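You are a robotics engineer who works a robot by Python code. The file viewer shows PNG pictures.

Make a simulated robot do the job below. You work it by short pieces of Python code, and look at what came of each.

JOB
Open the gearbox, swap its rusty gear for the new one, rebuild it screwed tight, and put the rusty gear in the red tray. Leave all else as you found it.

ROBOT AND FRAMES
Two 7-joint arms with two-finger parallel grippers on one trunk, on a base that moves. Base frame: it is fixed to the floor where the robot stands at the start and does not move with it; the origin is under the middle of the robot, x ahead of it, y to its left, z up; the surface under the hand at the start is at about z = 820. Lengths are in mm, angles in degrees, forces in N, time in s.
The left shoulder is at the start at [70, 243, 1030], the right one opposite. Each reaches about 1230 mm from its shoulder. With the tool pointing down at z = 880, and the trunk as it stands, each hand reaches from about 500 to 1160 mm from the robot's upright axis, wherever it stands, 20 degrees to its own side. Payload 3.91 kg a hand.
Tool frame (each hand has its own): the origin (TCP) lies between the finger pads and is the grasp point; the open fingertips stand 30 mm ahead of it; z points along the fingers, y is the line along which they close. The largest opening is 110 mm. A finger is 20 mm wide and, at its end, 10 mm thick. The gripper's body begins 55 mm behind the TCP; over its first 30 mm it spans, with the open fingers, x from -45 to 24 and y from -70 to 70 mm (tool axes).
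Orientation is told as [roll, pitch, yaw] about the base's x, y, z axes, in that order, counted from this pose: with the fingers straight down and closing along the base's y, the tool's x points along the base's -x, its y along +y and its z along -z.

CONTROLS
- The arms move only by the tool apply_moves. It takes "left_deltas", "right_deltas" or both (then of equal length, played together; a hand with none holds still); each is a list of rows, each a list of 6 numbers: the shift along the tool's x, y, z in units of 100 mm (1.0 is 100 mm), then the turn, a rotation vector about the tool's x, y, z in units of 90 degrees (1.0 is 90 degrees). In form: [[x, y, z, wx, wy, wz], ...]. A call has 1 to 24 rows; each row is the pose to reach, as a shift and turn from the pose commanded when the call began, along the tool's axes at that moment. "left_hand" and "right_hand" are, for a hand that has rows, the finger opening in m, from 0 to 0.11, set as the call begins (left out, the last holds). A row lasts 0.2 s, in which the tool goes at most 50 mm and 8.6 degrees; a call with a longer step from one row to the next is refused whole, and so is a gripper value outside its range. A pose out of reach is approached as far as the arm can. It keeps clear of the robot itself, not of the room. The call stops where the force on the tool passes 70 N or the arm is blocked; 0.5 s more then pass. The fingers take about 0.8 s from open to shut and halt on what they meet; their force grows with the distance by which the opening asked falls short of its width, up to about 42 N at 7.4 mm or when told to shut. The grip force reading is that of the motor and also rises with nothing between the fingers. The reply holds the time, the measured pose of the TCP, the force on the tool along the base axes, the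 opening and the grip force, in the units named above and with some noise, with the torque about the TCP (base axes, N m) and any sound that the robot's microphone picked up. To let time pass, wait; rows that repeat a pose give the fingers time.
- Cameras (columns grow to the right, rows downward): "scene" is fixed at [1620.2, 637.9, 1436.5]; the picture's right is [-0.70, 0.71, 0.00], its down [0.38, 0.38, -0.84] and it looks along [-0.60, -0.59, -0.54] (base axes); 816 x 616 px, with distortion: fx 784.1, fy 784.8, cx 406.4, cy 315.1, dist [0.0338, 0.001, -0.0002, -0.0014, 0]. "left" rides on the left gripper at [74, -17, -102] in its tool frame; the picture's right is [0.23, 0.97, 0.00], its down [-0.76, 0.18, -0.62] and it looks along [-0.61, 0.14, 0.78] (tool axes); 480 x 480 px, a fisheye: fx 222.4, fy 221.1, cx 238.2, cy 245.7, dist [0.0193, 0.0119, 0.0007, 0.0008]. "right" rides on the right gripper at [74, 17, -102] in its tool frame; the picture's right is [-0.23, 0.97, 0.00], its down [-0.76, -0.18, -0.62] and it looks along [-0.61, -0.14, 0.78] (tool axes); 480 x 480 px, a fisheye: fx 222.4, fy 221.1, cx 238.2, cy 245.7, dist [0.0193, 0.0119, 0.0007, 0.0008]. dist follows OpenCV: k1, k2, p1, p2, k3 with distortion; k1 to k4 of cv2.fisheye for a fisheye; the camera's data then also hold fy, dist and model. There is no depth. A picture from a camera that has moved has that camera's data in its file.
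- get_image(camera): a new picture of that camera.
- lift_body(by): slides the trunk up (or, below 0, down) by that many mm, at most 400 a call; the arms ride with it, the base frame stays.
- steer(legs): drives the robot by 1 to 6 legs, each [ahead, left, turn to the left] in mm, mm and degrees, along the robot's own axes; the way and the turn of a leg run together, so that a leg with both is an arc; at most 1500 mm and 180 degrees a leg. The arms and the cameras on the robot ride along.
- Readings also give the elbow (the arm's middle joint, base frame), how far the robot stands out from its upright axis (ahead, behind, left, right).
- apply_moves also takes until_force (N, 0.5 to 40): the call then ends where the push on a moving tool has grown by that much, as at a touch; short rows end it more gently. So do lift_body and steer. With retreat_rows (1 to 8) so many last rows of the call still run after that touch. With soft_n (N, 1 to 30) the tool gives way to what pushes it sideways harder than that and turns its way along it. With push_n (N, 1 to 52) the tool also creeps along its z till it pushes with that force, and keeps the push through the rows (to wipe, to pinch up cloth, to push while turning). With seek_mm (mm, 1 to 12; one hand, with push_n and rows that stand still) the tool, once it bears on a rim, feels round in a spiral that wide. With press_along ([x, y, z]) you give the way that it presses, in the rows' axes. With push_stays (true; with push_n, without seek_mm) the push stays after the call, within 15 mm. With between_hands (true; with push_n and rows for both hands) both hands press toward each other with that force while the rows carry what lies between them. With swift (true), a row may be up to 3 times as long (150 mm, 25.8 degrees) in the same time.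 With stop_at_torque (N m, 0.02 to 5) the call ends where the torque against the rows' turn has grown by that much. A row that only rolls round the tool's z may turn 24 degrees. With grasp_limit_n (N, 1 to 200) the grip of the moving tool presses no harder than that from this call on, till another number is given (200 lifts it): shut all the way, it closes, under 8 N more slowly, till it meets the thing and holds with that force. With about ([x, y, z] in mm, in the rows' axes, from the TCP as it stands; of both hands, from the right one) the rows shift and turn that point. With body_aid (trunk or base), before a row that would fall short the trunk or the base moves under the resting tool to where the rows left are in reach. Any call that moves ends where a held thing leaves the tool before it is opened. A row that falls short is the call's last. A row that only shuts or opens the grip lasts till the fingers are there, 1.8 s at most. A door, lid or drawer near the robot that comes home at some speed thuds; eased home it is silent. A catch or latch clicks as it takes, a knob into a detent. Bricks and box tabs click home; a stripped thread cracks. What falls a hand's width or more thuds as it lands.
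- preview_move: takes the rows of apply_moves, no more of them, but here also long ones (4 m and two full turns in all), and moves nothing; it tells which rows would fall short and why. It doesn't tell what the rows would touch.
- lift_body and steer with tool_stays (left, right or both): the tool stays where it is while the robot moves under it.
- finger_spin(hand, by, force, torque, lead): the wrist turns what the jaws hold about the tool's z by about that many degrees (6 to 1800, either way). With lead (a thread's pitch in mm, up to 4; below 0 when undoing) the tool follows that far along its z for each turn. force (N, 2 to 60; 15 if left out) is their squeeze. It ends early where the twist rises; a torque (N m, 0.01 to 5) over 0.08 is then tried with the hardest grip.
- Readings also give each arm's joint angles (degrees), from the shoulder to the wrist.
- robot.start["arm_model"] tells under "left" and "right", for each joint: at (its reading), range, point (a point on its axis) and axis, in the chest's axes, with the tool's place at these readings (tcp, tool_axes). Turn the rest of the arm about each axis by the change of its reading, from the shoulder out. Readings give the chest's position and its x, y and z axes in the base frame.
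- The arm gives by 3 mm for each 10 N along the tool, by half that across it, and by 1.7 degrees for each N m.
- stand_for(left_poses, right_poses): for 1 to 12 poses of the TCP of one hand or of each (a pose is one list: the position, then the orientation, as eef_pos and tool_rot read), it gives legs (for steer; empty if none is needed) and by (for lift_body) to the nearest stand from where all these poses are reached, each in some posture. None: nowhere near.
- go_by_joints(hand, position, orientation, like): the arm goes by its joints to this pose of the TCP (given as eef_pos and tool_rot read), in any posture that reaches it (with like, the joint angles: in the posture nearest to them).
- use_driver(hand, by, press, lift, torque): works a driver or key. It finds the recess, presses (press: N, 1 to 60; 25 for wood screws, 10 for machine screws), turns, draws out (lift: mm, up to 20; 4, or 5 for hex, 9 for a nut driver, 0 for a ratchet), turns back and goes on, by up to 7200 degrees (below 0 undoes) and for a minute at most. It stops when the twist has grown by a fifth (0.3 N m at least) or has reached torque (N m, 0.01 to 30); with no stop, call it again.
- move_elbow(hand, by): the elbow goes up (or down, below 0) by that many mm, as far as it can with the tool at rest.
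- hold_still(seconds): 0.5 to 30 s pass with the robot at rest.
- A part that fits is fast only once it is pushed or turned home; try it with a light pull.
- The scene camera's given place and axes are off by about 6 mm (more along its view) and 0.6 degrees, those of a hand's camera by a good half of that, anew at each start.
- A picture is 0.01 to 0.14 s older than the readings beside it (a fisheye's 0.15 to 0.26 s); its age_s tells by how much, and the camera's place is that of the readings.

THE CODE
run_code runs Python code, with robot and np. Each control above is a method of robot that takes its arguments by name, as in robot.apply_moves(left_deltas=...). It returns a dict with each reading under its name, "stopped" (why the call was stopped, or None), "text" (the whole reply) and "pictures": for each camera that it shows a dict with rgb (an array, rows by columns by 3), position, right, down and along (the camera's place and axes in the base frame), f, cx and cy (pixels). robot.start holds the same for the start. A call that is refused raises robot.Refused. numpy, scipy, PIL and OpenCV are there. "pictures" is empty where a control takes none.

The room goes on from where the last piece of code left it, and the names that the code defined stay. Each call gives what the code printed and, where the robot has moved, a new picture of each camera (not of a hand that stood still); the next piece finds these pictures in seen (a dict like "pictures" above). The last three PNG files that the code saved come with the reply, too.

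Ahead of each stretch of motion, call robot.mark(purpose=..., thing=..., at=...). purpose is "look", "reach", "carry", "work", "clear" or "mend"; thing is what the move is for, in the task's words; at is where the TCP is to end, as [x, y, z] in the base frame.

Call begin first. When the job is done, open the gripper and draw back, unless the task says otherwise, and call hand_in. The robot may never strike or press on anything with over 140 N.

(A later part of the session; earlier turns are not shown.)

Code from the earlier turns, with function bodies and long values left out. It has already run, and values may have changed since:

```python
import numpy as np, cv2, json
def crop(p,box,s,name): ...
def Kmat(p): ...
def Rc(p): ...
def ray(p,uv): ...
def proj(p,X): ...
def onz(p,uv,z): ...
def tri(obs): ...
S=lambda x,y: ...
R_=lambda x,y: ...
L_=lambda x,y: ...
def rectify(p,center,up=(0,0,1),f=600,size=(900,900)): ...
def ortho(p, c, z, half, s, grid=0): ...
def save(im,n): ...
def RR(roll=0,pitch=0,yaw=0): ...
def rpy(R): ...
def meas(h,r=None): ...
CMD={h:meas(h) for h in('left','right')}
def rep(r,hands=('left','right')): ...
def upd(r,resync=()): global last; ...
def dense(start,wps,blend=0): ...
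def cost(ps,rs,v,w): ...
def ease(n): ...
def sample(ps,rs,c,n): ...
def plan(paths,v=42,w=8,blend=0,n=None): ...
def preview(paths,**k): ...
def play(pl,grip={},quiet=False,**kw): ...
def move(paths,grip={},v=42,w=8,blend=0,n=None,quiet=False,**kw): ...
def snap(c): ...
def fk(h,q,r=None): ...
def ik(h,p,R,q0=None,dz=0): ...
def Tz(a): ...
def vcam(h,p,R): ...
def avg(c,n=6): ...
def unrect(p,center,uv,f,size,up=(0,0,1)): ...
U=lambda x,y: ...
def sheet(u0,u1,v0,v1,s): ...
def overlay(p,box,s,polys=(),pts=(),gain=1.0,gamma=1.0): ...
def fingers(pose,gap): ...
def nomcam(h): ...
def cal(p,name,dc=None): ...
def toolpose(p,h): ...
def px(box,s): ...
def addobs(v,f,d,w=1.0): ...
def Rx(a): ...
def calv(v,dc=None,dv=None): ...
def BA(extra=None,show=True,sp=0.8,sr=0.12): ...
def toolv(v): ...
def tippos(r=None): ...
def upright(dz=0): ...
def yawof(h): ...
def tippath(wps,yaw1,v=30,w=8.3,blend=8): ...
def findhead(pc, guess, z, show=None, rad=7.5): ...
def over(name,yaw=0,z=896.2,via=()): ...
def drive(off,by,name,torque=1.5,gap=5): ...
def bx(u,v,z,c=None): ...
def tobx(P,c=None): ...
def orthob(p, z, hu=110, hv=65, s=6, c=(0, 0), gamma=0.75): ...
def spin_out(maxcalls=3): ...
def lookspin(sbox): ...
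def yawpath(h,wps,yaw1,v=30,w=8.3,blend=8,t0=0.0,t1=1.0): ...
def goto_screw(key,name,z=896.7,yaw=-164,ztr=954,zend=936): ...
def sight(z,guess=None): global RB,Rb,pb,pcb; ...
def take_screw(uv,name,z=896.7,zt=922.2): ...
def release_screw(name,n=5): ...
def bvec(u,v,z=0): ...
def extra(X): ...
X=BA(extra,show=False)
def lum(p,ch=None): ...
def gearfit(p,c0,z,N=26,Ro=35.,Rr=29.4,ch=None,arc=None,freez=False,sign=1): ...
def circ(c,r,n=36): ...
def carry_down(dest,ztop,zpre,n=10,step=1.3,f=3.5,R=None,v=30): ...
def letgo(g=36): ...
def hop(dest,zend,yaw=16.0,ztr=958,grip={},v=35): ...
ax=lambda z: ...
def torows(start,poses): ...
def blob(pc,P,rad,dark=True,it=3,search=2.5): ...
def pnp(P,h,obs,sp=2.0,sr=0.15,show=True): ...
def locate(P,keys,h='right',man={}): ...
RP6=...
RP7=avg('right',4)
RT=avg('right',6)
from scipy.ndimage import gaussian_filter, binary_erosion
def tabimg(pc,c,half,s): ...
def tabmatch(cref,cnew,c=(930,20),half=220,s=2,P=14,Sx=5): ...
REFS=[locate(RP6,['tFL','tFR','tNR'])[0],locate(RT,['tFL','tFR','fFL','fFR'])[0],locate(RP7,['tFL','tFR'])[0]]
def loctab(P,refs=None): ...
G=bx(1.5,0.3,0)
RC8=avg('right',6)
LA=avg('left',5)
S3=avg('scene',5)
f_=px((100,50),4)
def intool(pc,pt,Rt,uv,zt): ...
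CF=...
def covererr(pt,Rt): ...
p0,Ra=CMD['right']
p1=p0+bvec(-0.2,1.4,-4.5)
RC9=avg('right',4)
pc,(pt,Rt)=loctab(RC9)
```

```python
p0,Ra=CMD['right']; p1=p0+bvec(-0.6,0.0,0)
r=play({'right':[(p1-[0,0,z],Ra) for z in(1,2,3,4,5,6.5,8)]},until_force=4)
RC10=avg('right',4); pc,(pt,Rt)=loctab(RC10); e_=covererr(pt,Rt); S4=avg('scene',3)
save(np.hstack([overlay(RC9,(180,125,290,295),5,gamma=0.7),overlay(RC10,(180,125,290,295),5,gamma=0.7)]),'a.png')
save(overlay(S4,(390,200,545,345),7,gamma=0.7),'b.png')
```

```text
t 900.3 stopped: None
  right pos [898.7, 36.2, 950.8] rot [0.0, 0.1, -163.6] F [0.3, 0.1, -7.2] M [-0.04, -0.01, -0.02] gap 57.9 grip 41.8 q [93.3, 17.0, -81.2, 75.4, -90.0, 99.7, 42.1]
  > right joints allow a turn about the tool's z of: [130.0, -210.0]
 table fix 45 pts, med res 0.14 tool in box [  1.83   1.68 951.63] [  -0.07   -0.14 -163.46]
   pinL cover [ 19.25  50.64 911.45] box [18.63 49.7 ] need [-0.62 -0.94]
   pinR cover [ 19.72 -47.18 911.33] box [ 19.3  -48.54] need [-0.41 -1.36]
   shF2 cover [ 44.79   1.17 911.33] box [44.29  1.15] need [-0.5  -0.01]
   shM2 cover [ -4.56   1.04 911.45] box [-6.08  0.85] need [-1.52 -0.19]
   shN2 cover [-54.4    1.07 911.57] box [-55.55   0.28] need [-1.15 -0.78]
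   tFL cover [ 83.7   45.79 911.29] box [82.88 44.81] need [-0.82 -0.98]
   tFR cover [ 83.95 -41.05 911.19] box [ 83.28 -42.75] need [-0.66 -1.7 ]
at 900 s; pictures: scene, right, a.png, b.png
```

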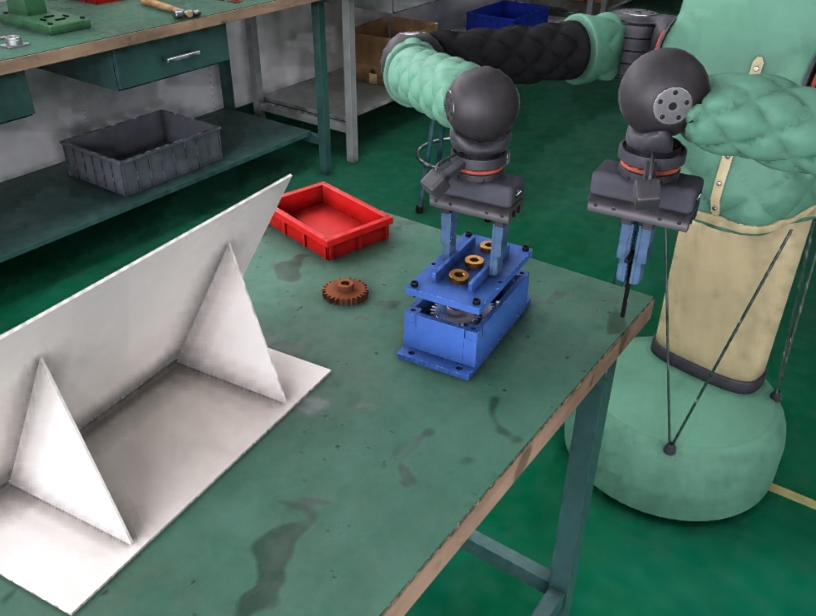

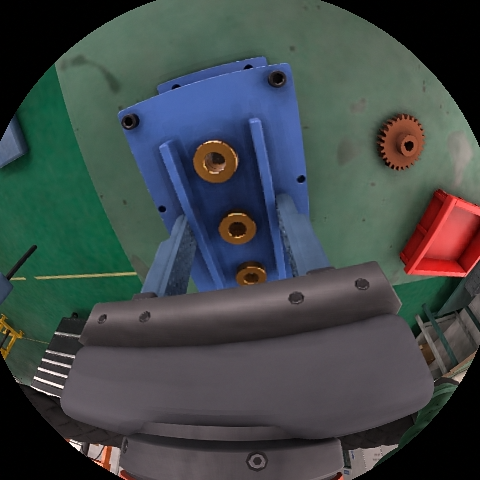

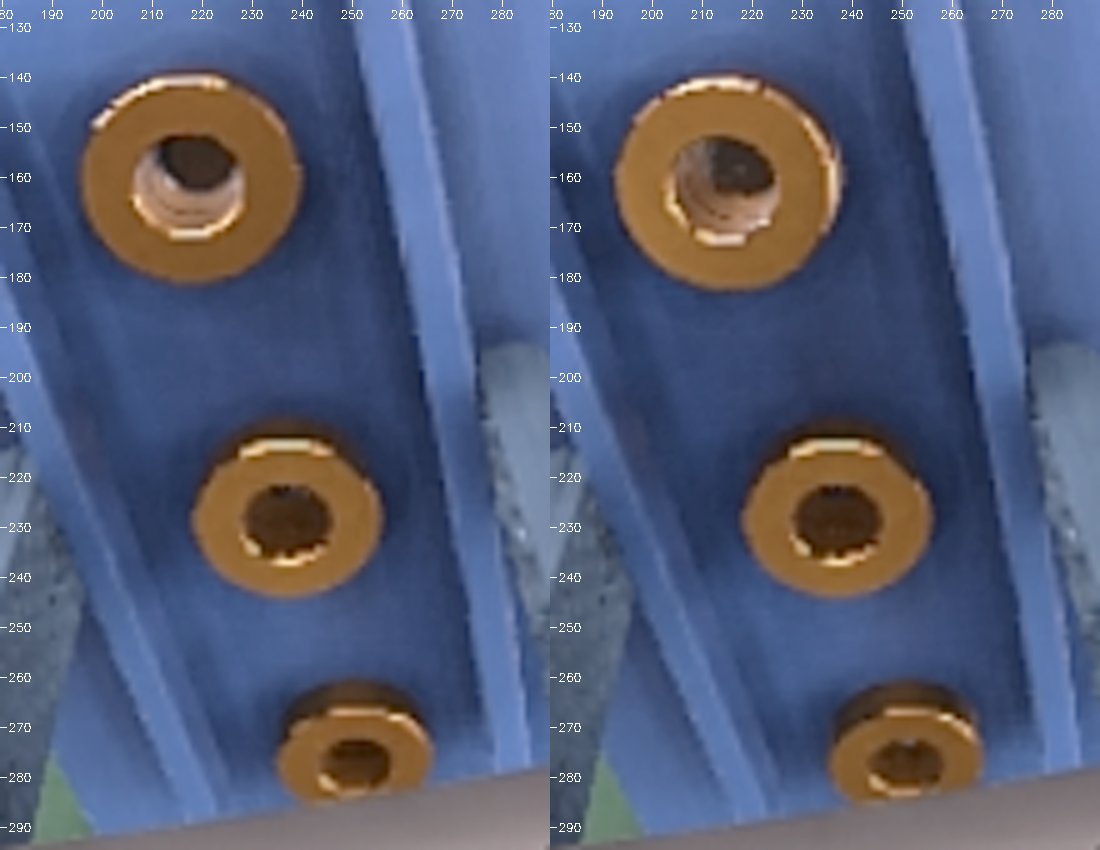

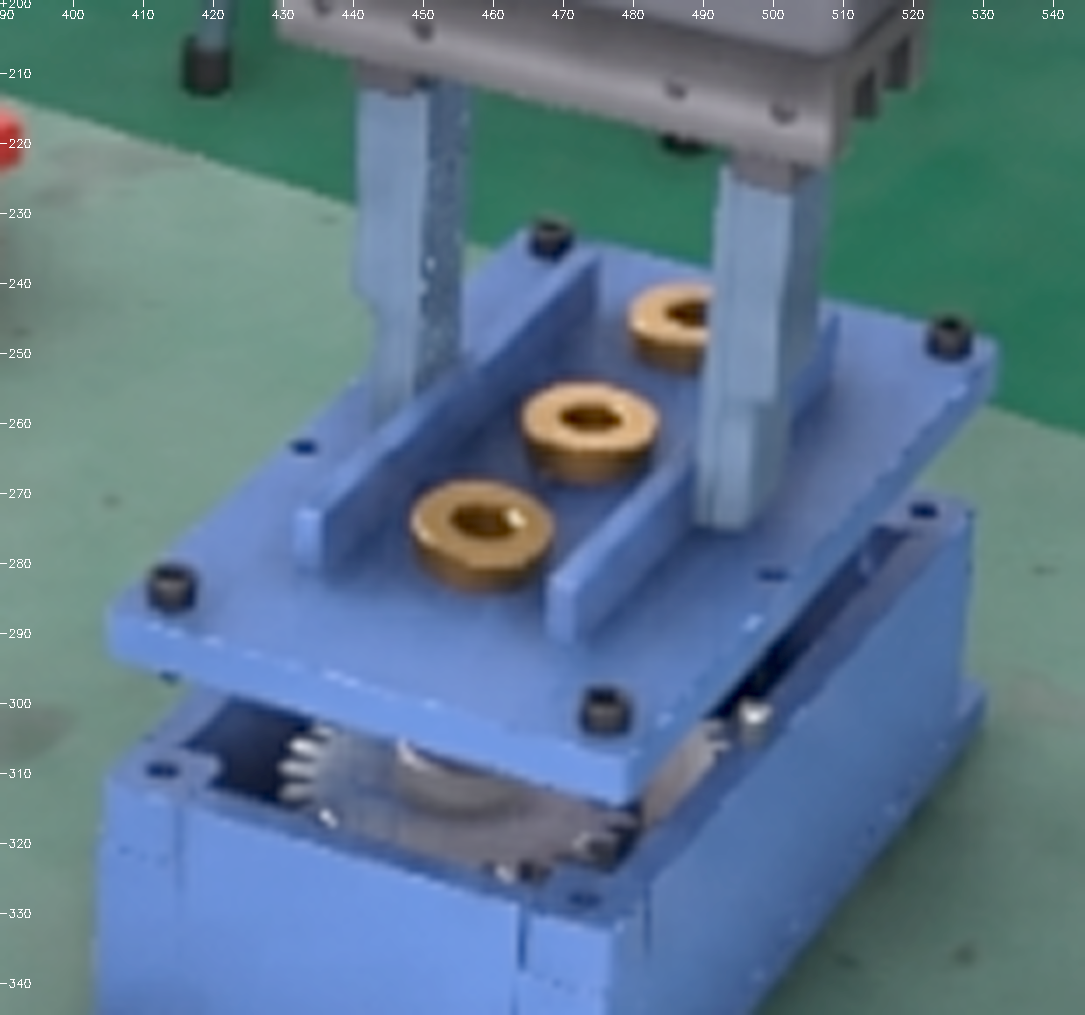

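```python
p0,Ra=CMD['right']; p1=p0+bvec(-0.4,-1.2,0)
robot.mark(purpose='mend',thing='far bush, tilted on its shaft',at=list(map(float,p1)))
r=play({'right':[((p0+p1)/2+[0,0,0.5],Ra),(p1+[0,0,0.5],Ra)]})
RC11=avg('right',4); pc,(pt,Rt)=loctab(RC11); e_=covererr(pt,Rt); S4=avg('scene',3)
save(np.hstack([overlay(RC9,(180,125,290,295),5,gamma=0.7),overlay(RC11,(180,125,290,295),5,gamma=0.7)]),'a.png')
save(overlay(S4,(420,220,520,300),10,gamma=0.7),'b.png')
```

```text
t 901.0 stopped: None
  right pos [898.9, 37.6, 952.8] rot [-0.1, 0.1, -163.6] F [0.1, -0.3, -6.3] M [0.03, 0.02, 0.01] gap 57.9 grip 42.1 q [93.3, 17.0, -81.1, 75.4, -90.0, 99.7, 42.1]
  > right joints allow a turn about the tool's z of: [130.0, -210.0]
 table fix 50 pts, med res 0.14 tool in box [  1.19   1.19 951.17] [  -0.08   -0.08 -163.45]
   pinL cover [ 18.65  50.16 911.01] box [18.63 49.7 ] need [-0.02 -0.46]
   pinR cover [ 19.13 -47.67 910.87] box [ 19.3  -48.54] need [ 0.17 -0.88]
   shF2 cover [ 44.2    0.69 910.91] box [44.29  1.15] need [0.09 0.47]
   shM2 cover [ -5.15   0.55 910.97] box [-6.08  0.85] need [-0.93  0.3 ]
   shN2 cover [-55.     0.57 911.04] box [-55.55   0.28] need [-0.55 -0.29]
   tFL cover [ 83.1   45.32 910.91] box [82.88 44.81] need [-0.22 -0.51]
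   tFR cover [ 83.36 -41.52 910.79] box [ 83.28 -42.75] need [-0.08 -1.23]
at 901 s; pictures: scene, a.png, b.png
```

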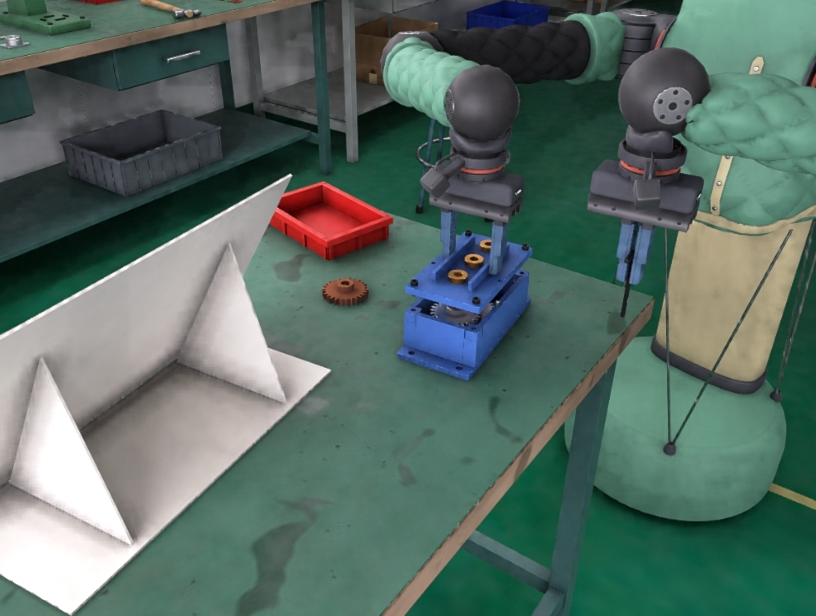

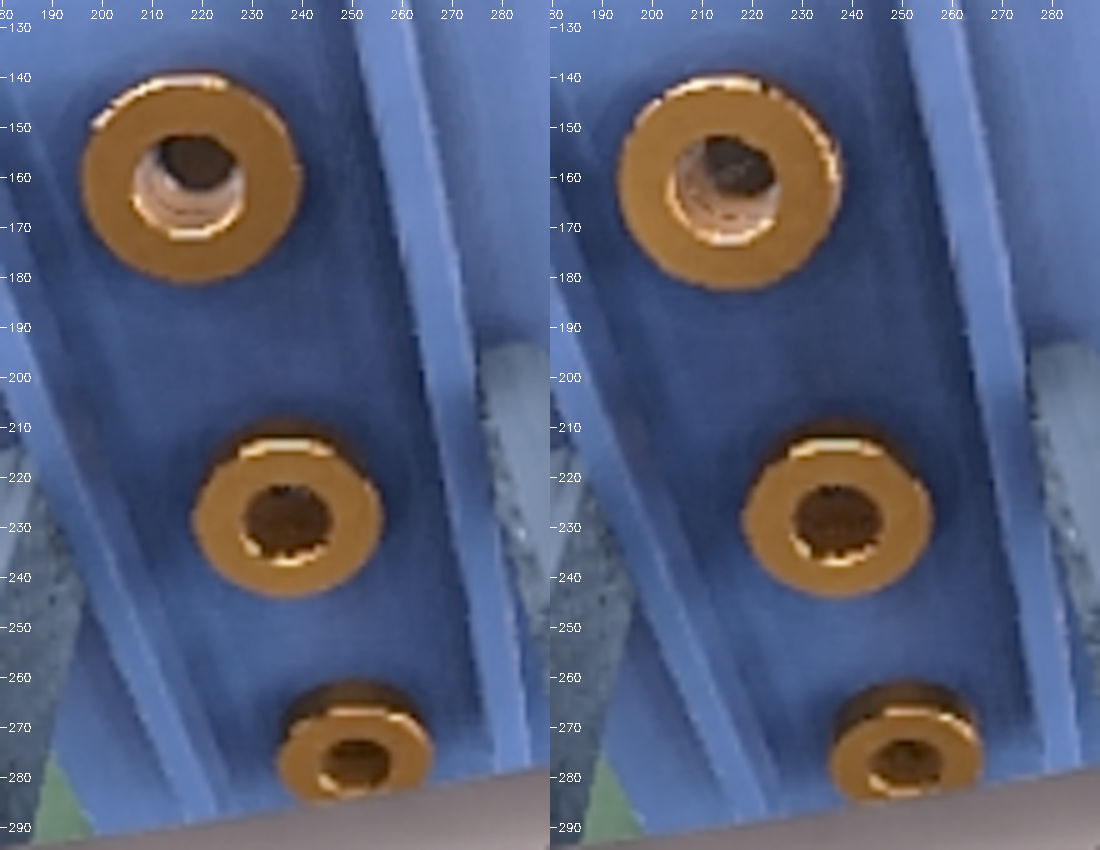

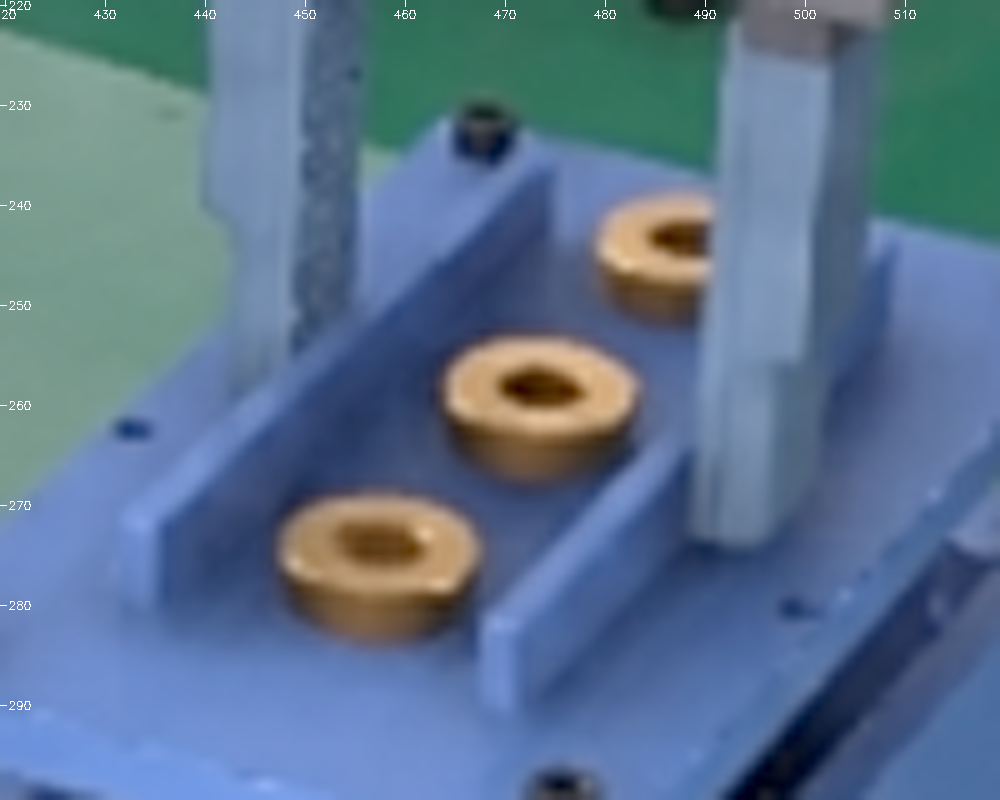

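```python
RC11=avg('right',10); LA=avg('left',8)
sh=bx(44.9,0.37,916)
pcs=[loctab(P)[0] for P in(RC8,RC9,RC11)]
save(np.hstack([overlay(c,(198,138,236,180),12,[circ(sh,4.6),circ(sh-[0,0,1.5],6)],gamma=0.5) for c in pcs]),'a.png')
save(np.hstack([overlay(c,(198,138,236,180),12,gamma=0.5) for c in pcs]),'b.png')
save(overlay(LA,(370,180,460,300),9,gamma=1.0),'c.png')
```

```text
table fix 57 pts, med res 0.13 tool in box [  1.03  -0.56 963.3 ] [  -0.15    0.1  -163.5 ]
 table fix 51 pts, med res 0.15 tool in box [  1.76   0.78 958.62] [  -0.07    0.   -163.46]
 table fix 55 pts, med res 0.15 tool in box [  1.18   1.34 951.26] [  -0.04   -0.08 -163.47]
at 901 s; pictures: a.png, b.png, c.png
```

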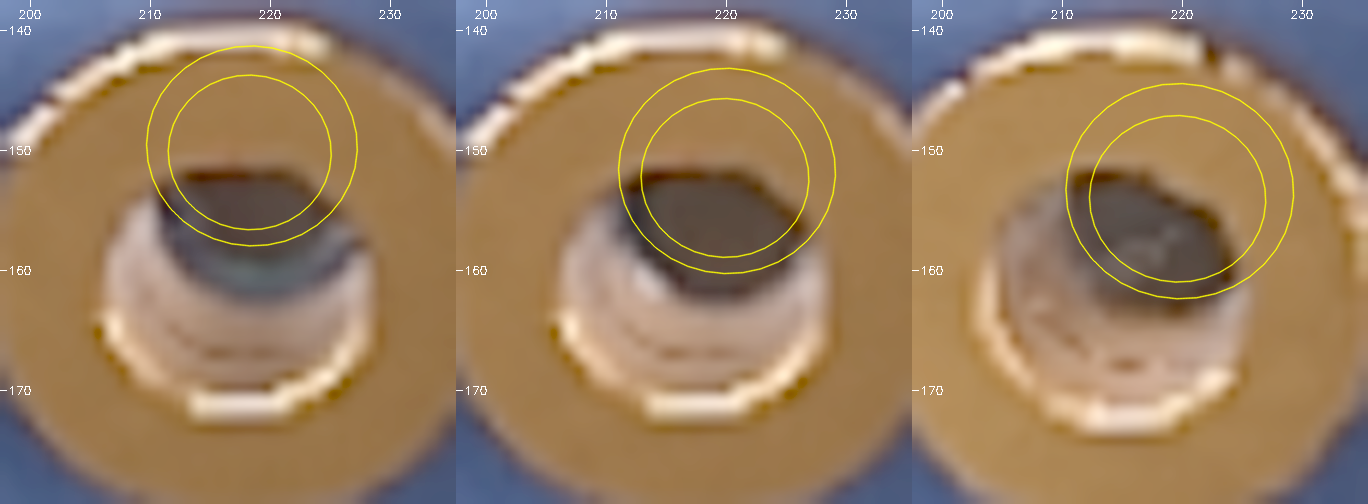

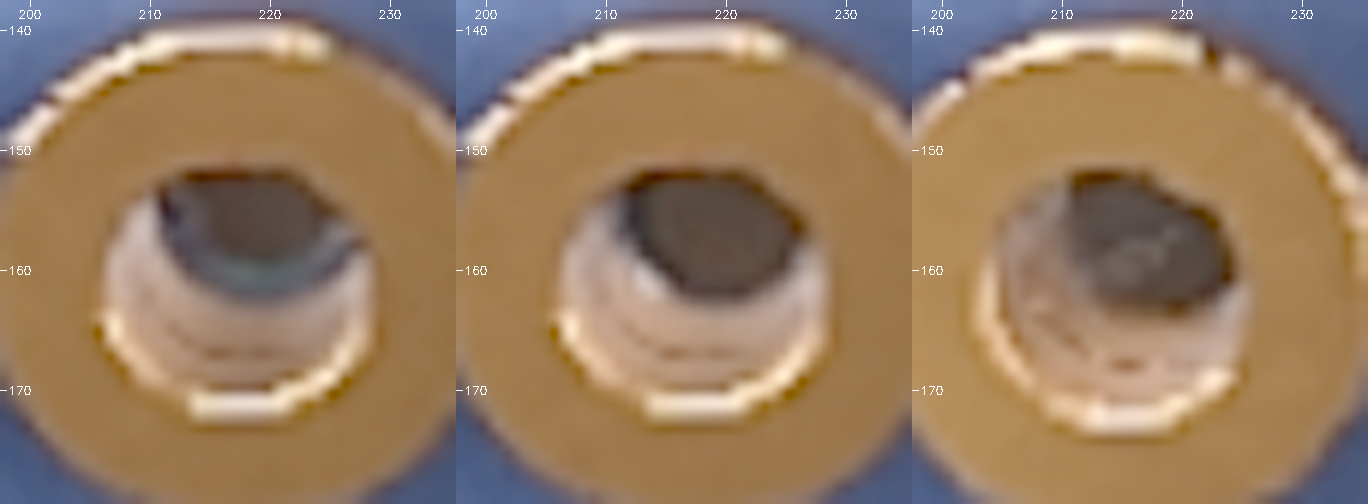

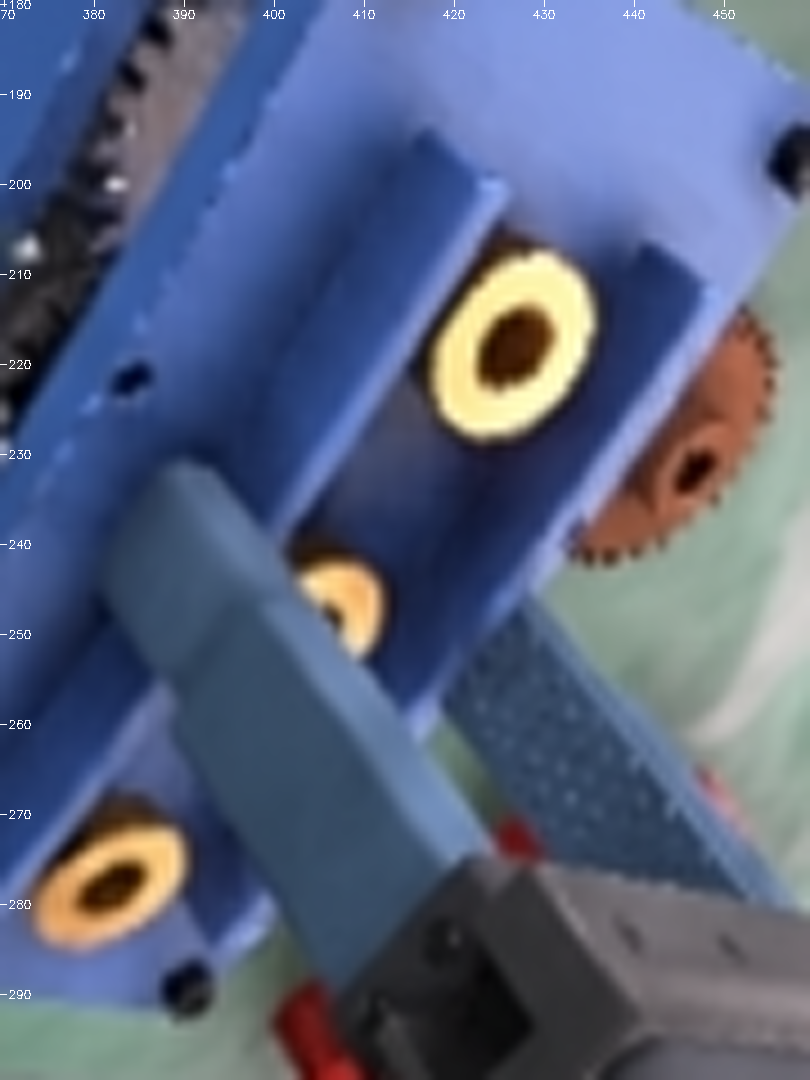

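```python
p0,Ra=CMD['right']; p1=p0+bvec(0.0,-1.5,0)
r=play({'right':[((p0+p1)/2+[0,0,0.8],Ra),(p1+[0,0,1.2],Ra)]})
RC12=avg('right',4); pc,(pt,Rt)=loctab(RC12); S4=avg('scene',3)
save(np.hstack([overlay(RC9,(180,125,290,295),5,gamma=0.7),overlay(RC12,(180,125,290,295),5,gamma=0.7)]),'a.png')
save(overlay(S4,(420,220,520,300),10,gamma=0.7),'b.png')
```

```text
t 901.6 stopped: None
  right pos [898.7, 34.7, 953.3] rot [-0.1, 0.1, -163.6] F [-0.6, 1.3, -5.6] M [0.07, 0.0, -0.01] gap 57.9 grip 42.1 q [93.3, 17.3, -81.1, 75.6, -89.9, 99.7, 42.1]
  > right joints allow a turn about the tool's z of: [130.0, -210.0]
 table fix 56 pts, med res 0.14 tool in box [  0.89  -0.06 952.44] [  -0.02   -0.04 -163.48]
at 902 s; pictures: scene, a.png, b.png
```

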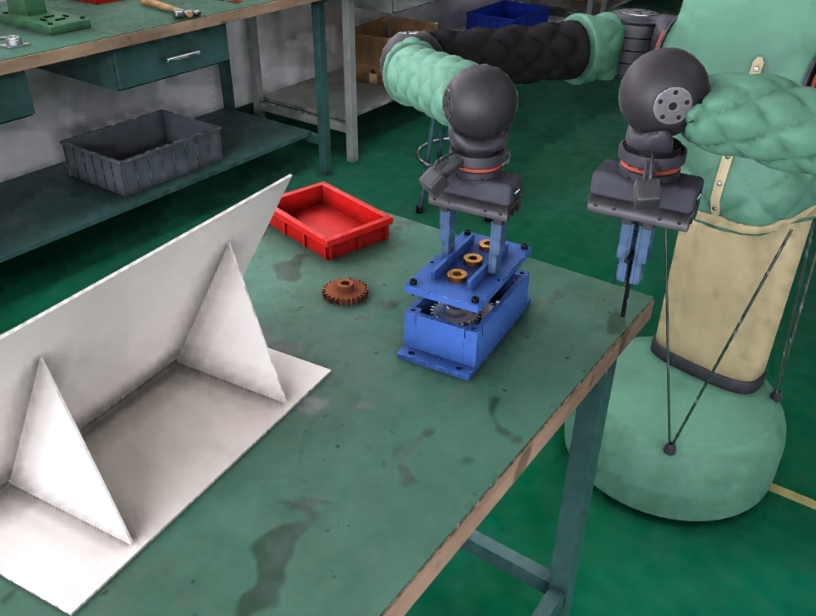

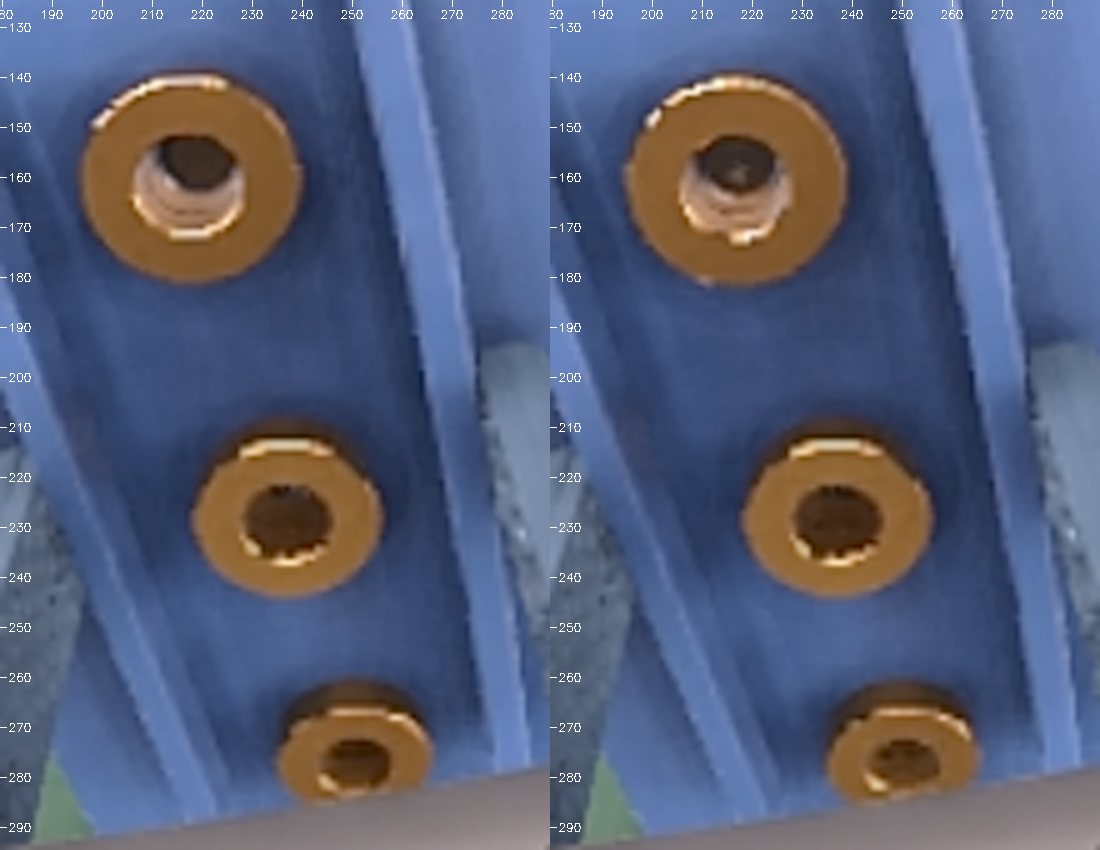

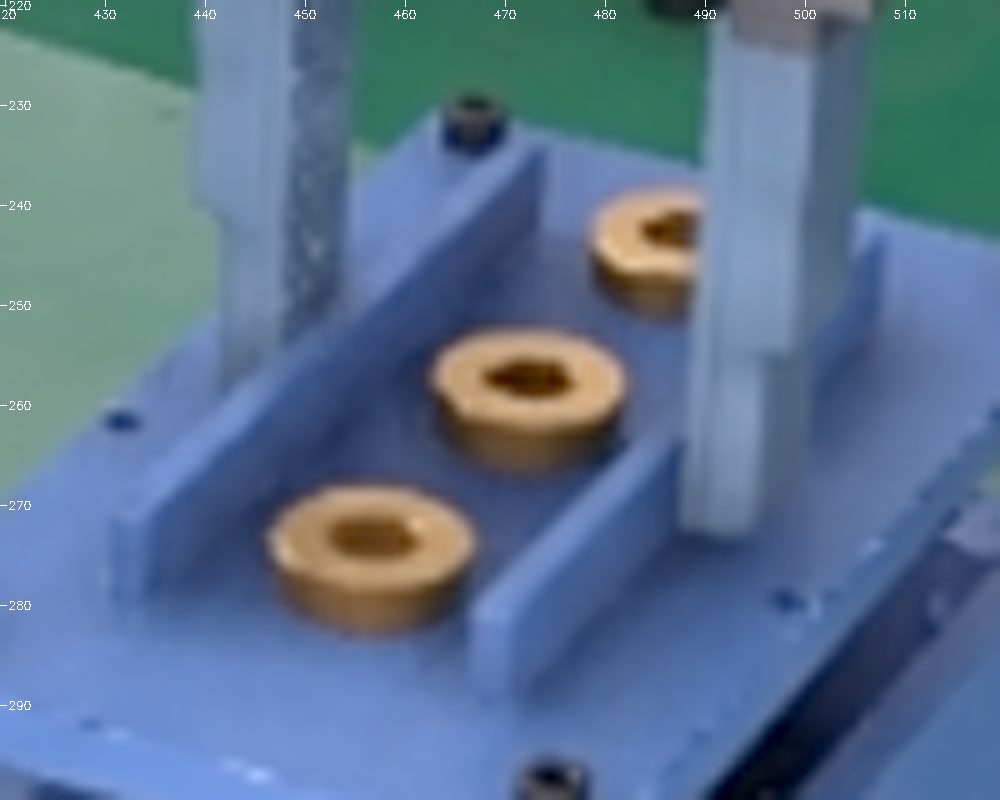

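```python
def bushes(P,tag=''):
    # size and centre of each bush's top in the hand picture
    im=np.asarray(P['rgb'],float); m=((im[...,0]-im[...,2])>25).astype(np.uint8); out=[]
    for c in((218,160),(237,228),(251,276)):
        sub=np.zeros_like(m); sub[c[1]-27:c[1]+27 if c[1]<270 else 284,c[0]-27:c[0]+27]=1
        cs,_=cv2.findContours(m*sub,cv2.RETR_EXTERNAL,cv2.CHAIN_APPROX_NONE); k=max(cs,key=cv2.contourArea); M=cv2.moments(k)
        out.append([M['m10']/M['m00'],M['m01']/M['m00'],np.sqrt(4*M['m00']/np.pi)])
    print(tag,np.round(out,1).tolist())
for n_,P in(('RC8',RC8),('RC9',RC9),('RC11',RC11),('RC12',RC12)): bushes(P,n_)
robot.mark(purpose='work',thing='gearbox cover onto shafts and dowels',at=[float(G[0]),float(G[1]),922.])
p0,Ra=CMD['right']
r=play({'right':[(p0-[0,0,z],Ra) for z in(1,2,3,4.5,6)]},until_force=4)
RC13=avg('right',4); pc,(pt,Rt)=loctab(RC13); S4=avg('scene',3); bushes(RC13,'now')
save(np.hstack([overlay(RC9,(180,125,290,295),5,gamma=0.7),overlay(RC13,(180,125,290,295),5,gamma=0.7)]),'a.png')
save(overlay(S4,(420,220,520,300),10,gamma=0.7),'b.png')
```

```text
RC8 [[217.5, 160.0, 41.6], [236.9, 227.0, 34.0], [250.6, 274.2, 24.4]]
RC9 [[217.5, 160.0, 41.6], [237.0, 227.4, 33.8], [250.6, 274.1, 24.5]]
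RC11 [[215.3, 160.9, 42.5], [237.0, 227.5, 33.5], [250.9, 274.4, 24.1]]
RC12 [[216.9, 160.6, 41.7], [237.0, 227.4, 33.8], [250.2, 274.1, 24.3]]
t 903.0 stopped: None
  right pos [899.1, 34.6, 946.4] rot [-0.1, 0.1, -163.6] F [0.9, 0.3, -7.6] M [0.02, 0.01, -0.01] gap 57.9 grip 42.1 q [92.9, 17.3, -81.3, 75.6, -90.2, 99.4, 42.0]
  > right joints allow a turn about the tool's z of: [130.0, -210.0]
 table fix 46 pts, med res 0.14 tool in box [  0.57  -0.68 945.66] [  -0.03   -0.03 -163.47]
now [[216.7, 160.2, 41.5], [237.0, 227.5, 33.6], [250.0, 274.3, 24.2]]
at 903 s; pictures: scene, right, a.png, b.png
```

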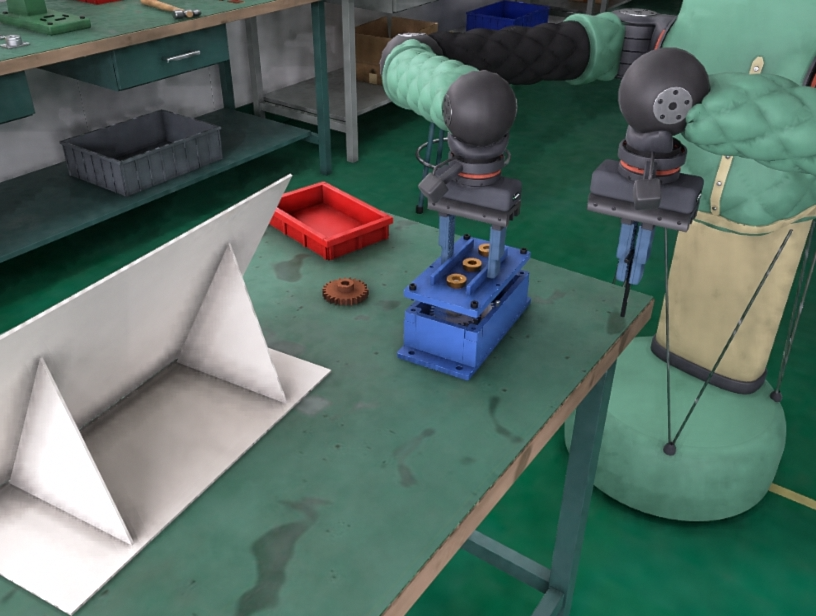

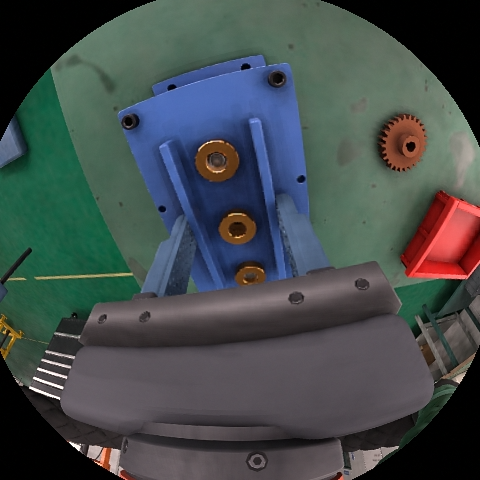

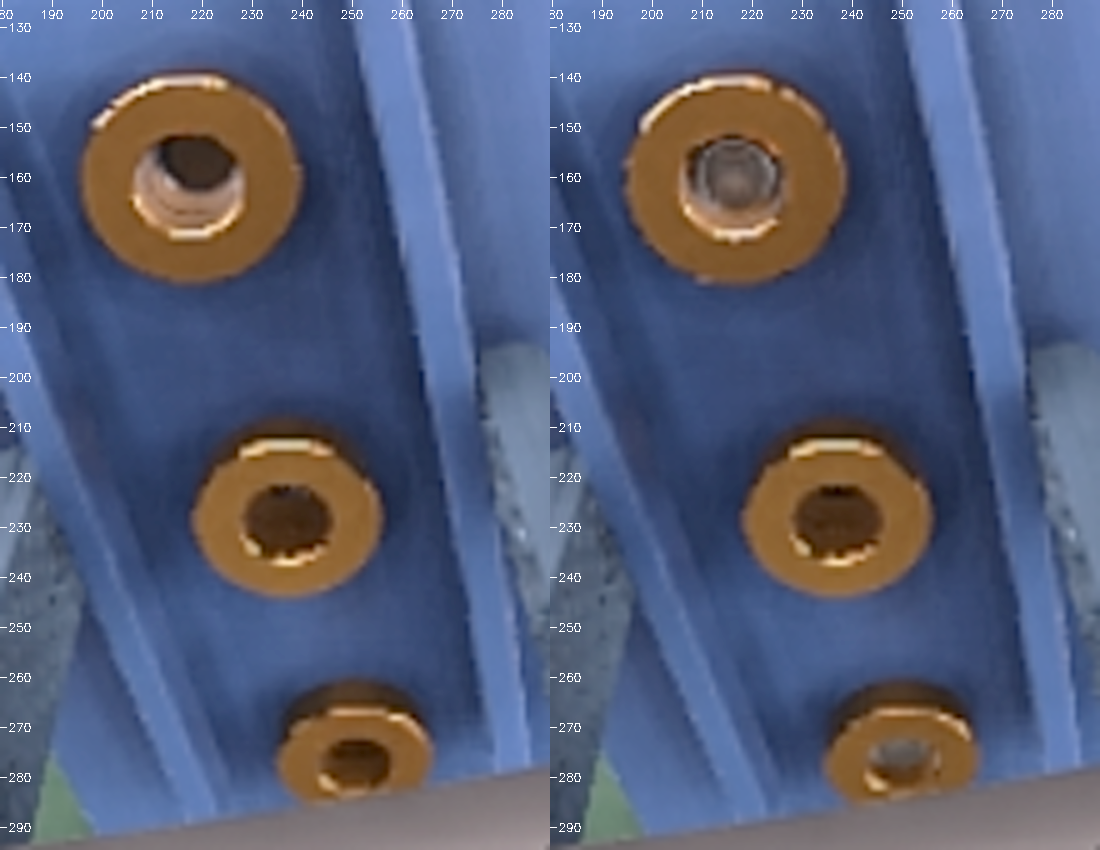

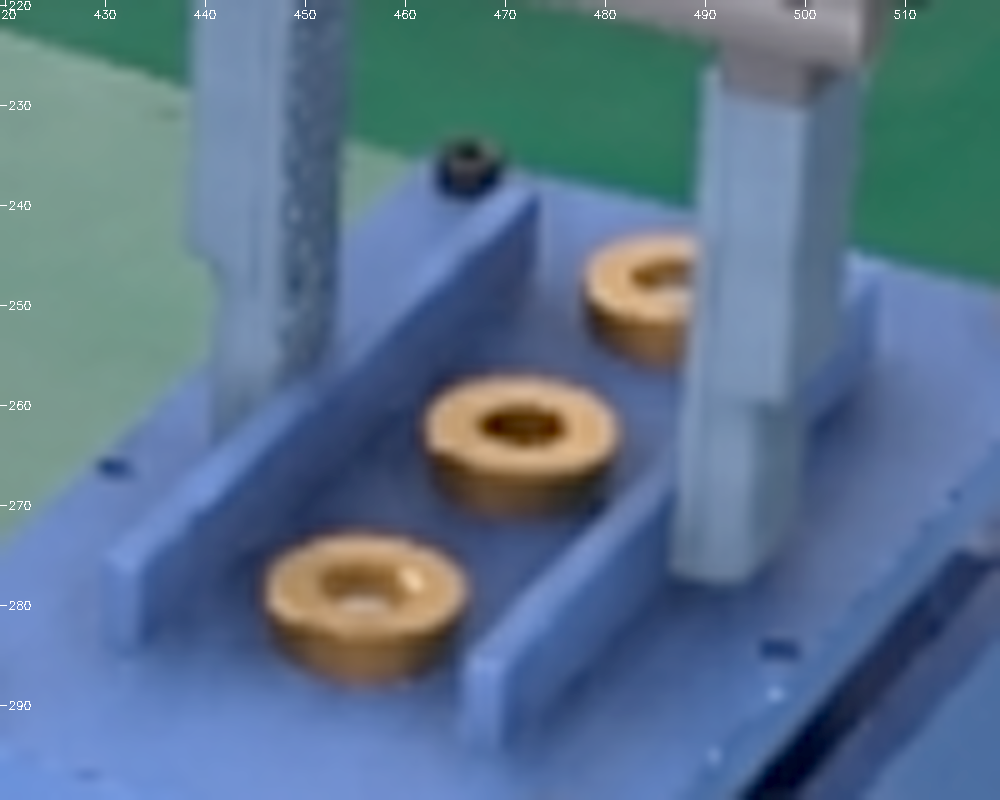

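```python
import inspect
P=avg('right',4); bushes(P); pc,(pt,Rt)=loctab(P); covererr(pt,Rt)
S=avg('scene',4); L=avg('left',4)
save(overlay(P,(120,80,360,320),4,gamma=0.7),'a.png')
save(overlay(S,(360,180,600,380),4,gamma=0.8),'b.png')
save(np.asarray(L['rgb']),'c.png')
```

```text
 [[216.7, 160.2, 41.5], [237.0, 227.5, 33.5], [250.1, 274.3, 24.1]]
 table fix 48 pts, med res 0.15 tool in box [  0.56  -0.74 945.64] [  -0.04   -0.01 -163.48]
   pinL cover [ 18.08  48.2  905.47] box [18.63 49.7 ] need [0.55 1.5 ]
   pinR cover [ 18.53 -49.62 905.4 ] box [ 19.3  -48.54] need [0.78 1.08]
   shF2 cover [ 43.61  -1.28 905.43] box [44.29  1.15] need [0.67 2.43]
   shM2 cover [ -5.74  -1.4  905.44] box [-6.08  0.85] need [-0.35  2.25]
   shN2 cover [-55.58  -1.36 905.45] box [-55.55   0.28] need [0.03 1.64]
   tFL cover [ 82.53  43.34 905.45] box [82.88 44.81] need [0.35 1.47]
   tFR cover [ 82.76 -43.5  905.39] box [ 83.28 -42.75] need [0.53 0.76]
at 903 s; pictures: a.png, b.png, c.png
```

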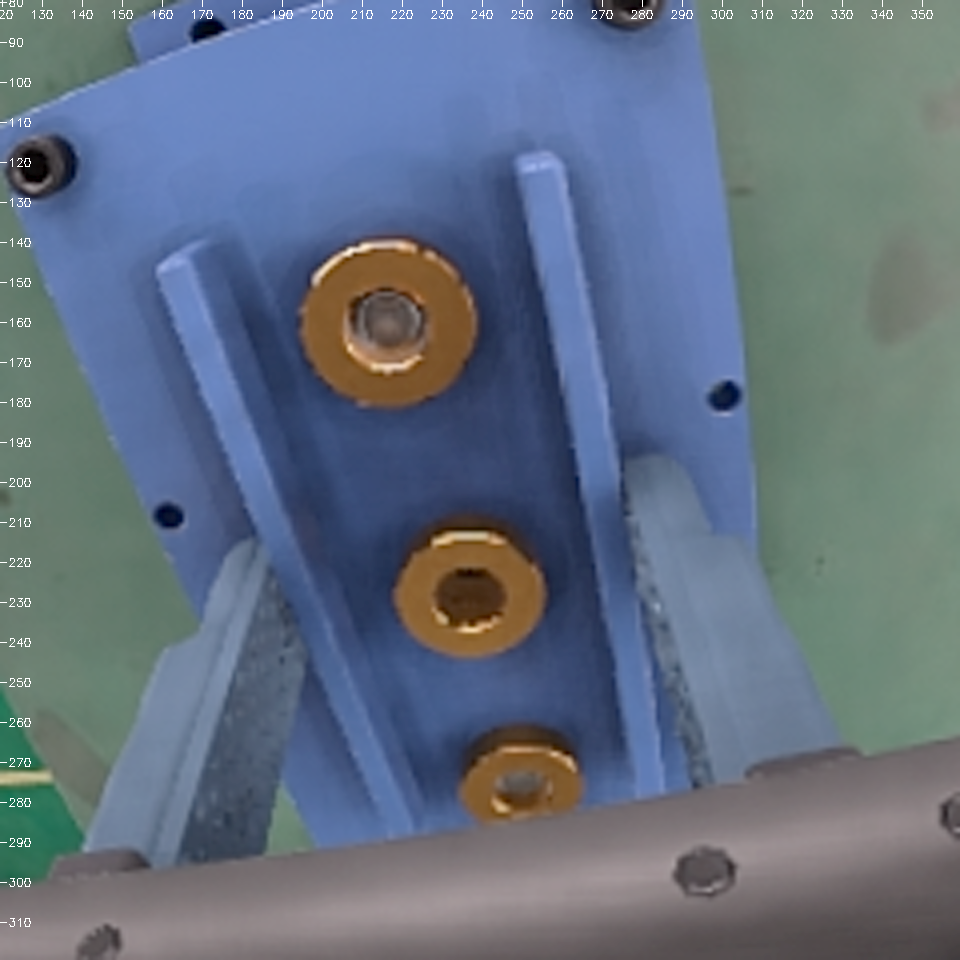

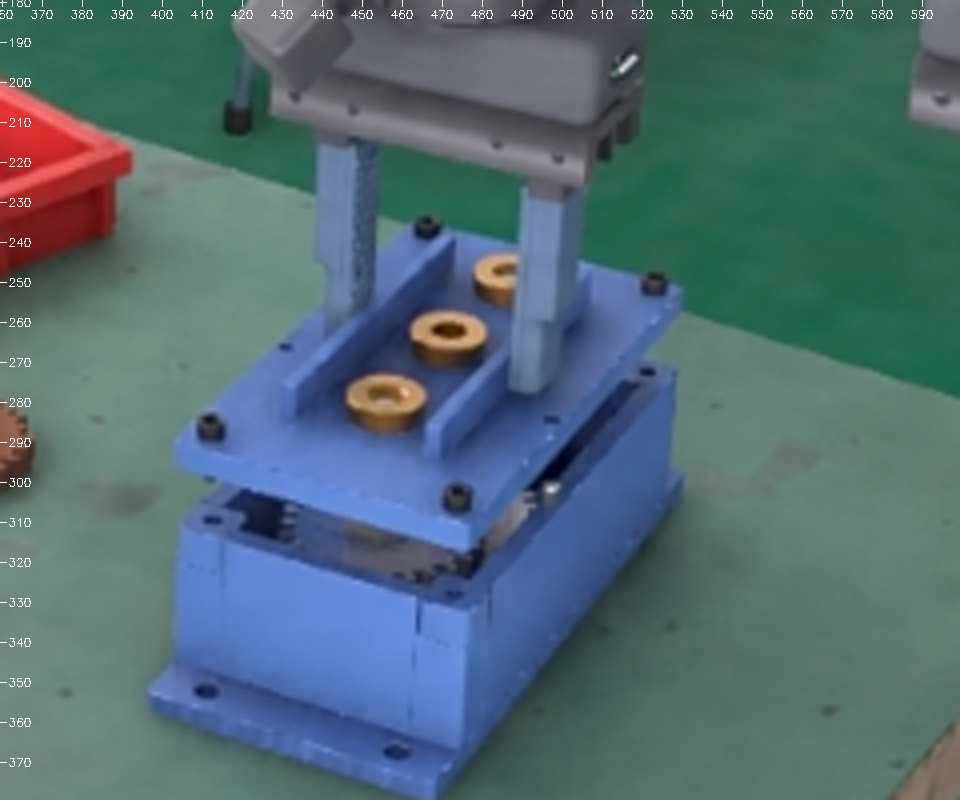

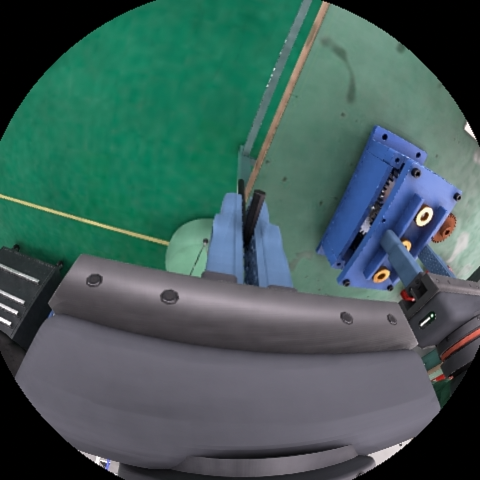

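```python
p0,Ra=CMD['right']
sh=bvec(0.2,1.2,0) if len(inspect.signature(bvec).parameters)>=3 else bvec(0.2,1.2)
print(sh)
robot.mark(purpose='carry',thing='gearbox cover',at=[float(p0[0]+sh[0]),float(p0[1]+sh[1]),922.])
rows=[(p0+sh*min(1,(i+1)/4)-[0,0,1.5*(i+1)],Ra) for i in range(9)]
r=play({'right':rows},until_force=5)
P=avg('right',3); bushes(P); pc,(pt,Rt)=loctab(P); covererr(pt,Rt)
S=avg('scene',3)
save(overlay(P,(120,80,360,320),4,gamma=0.7),'a.png')
save(overlay(S,(380,200,560,380),5,gamma=0.8),'b.png')
```

```text
[-0.14  1.21  0.  ]
t 905.1 stopped: None
  right pos [899.4, 35.8, 933.1] rot [-0.1, 0.1, -163.6] F [0.0, 0.5, -7.0] M [0.02, 0.02, 0.01] gap 57.9 grip 42.1 q [92.3, 17.3, -81.6, 75.9, -90.7, 98.7, 42.1]
  > right joints allow a turn about the tool's z of: [130.0, -210.0]
 [[217.0, 160.7, 41.5], [236.2, 227.7, 33.6], [250.1, 273.3, 22.2]]
 table fix 37 pts, med res 0.15 tool in box [  0.95  -0.04 933.89] [  -0.08    0.03 -163.48]
   pinL cover [ 18.5   48.92 893.77] box [18.63 49.7 ] need [0.13 0.78]
   pinR cover [ 18.94 -48.9  893.63] box [ 19.3  -48.54] need [0.36 0.36]
   shF2 cover [ 44.03  -0.56 893.71] box [44.29  1.15] need [0.26 1.71]
   shM2 cover [ -5.32  -0.67 893.69] box [-6.08  0.85] need [-0.76  1.52]
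   shN2 cover [-55.16  -0.63 893.67] box [-55.55   0.28] need [-0.38  0.91]
   tFL cover [ 82.95  44.06 893.79] box [82.88 44.81] need [-0.07  0.75]
   tFR cover [ 83.17 -42.78 893.67] box [ 83.28 -42.75] need [0.11 0.04]
at 905 s; pictures: scene, right, a.png, b.png
```

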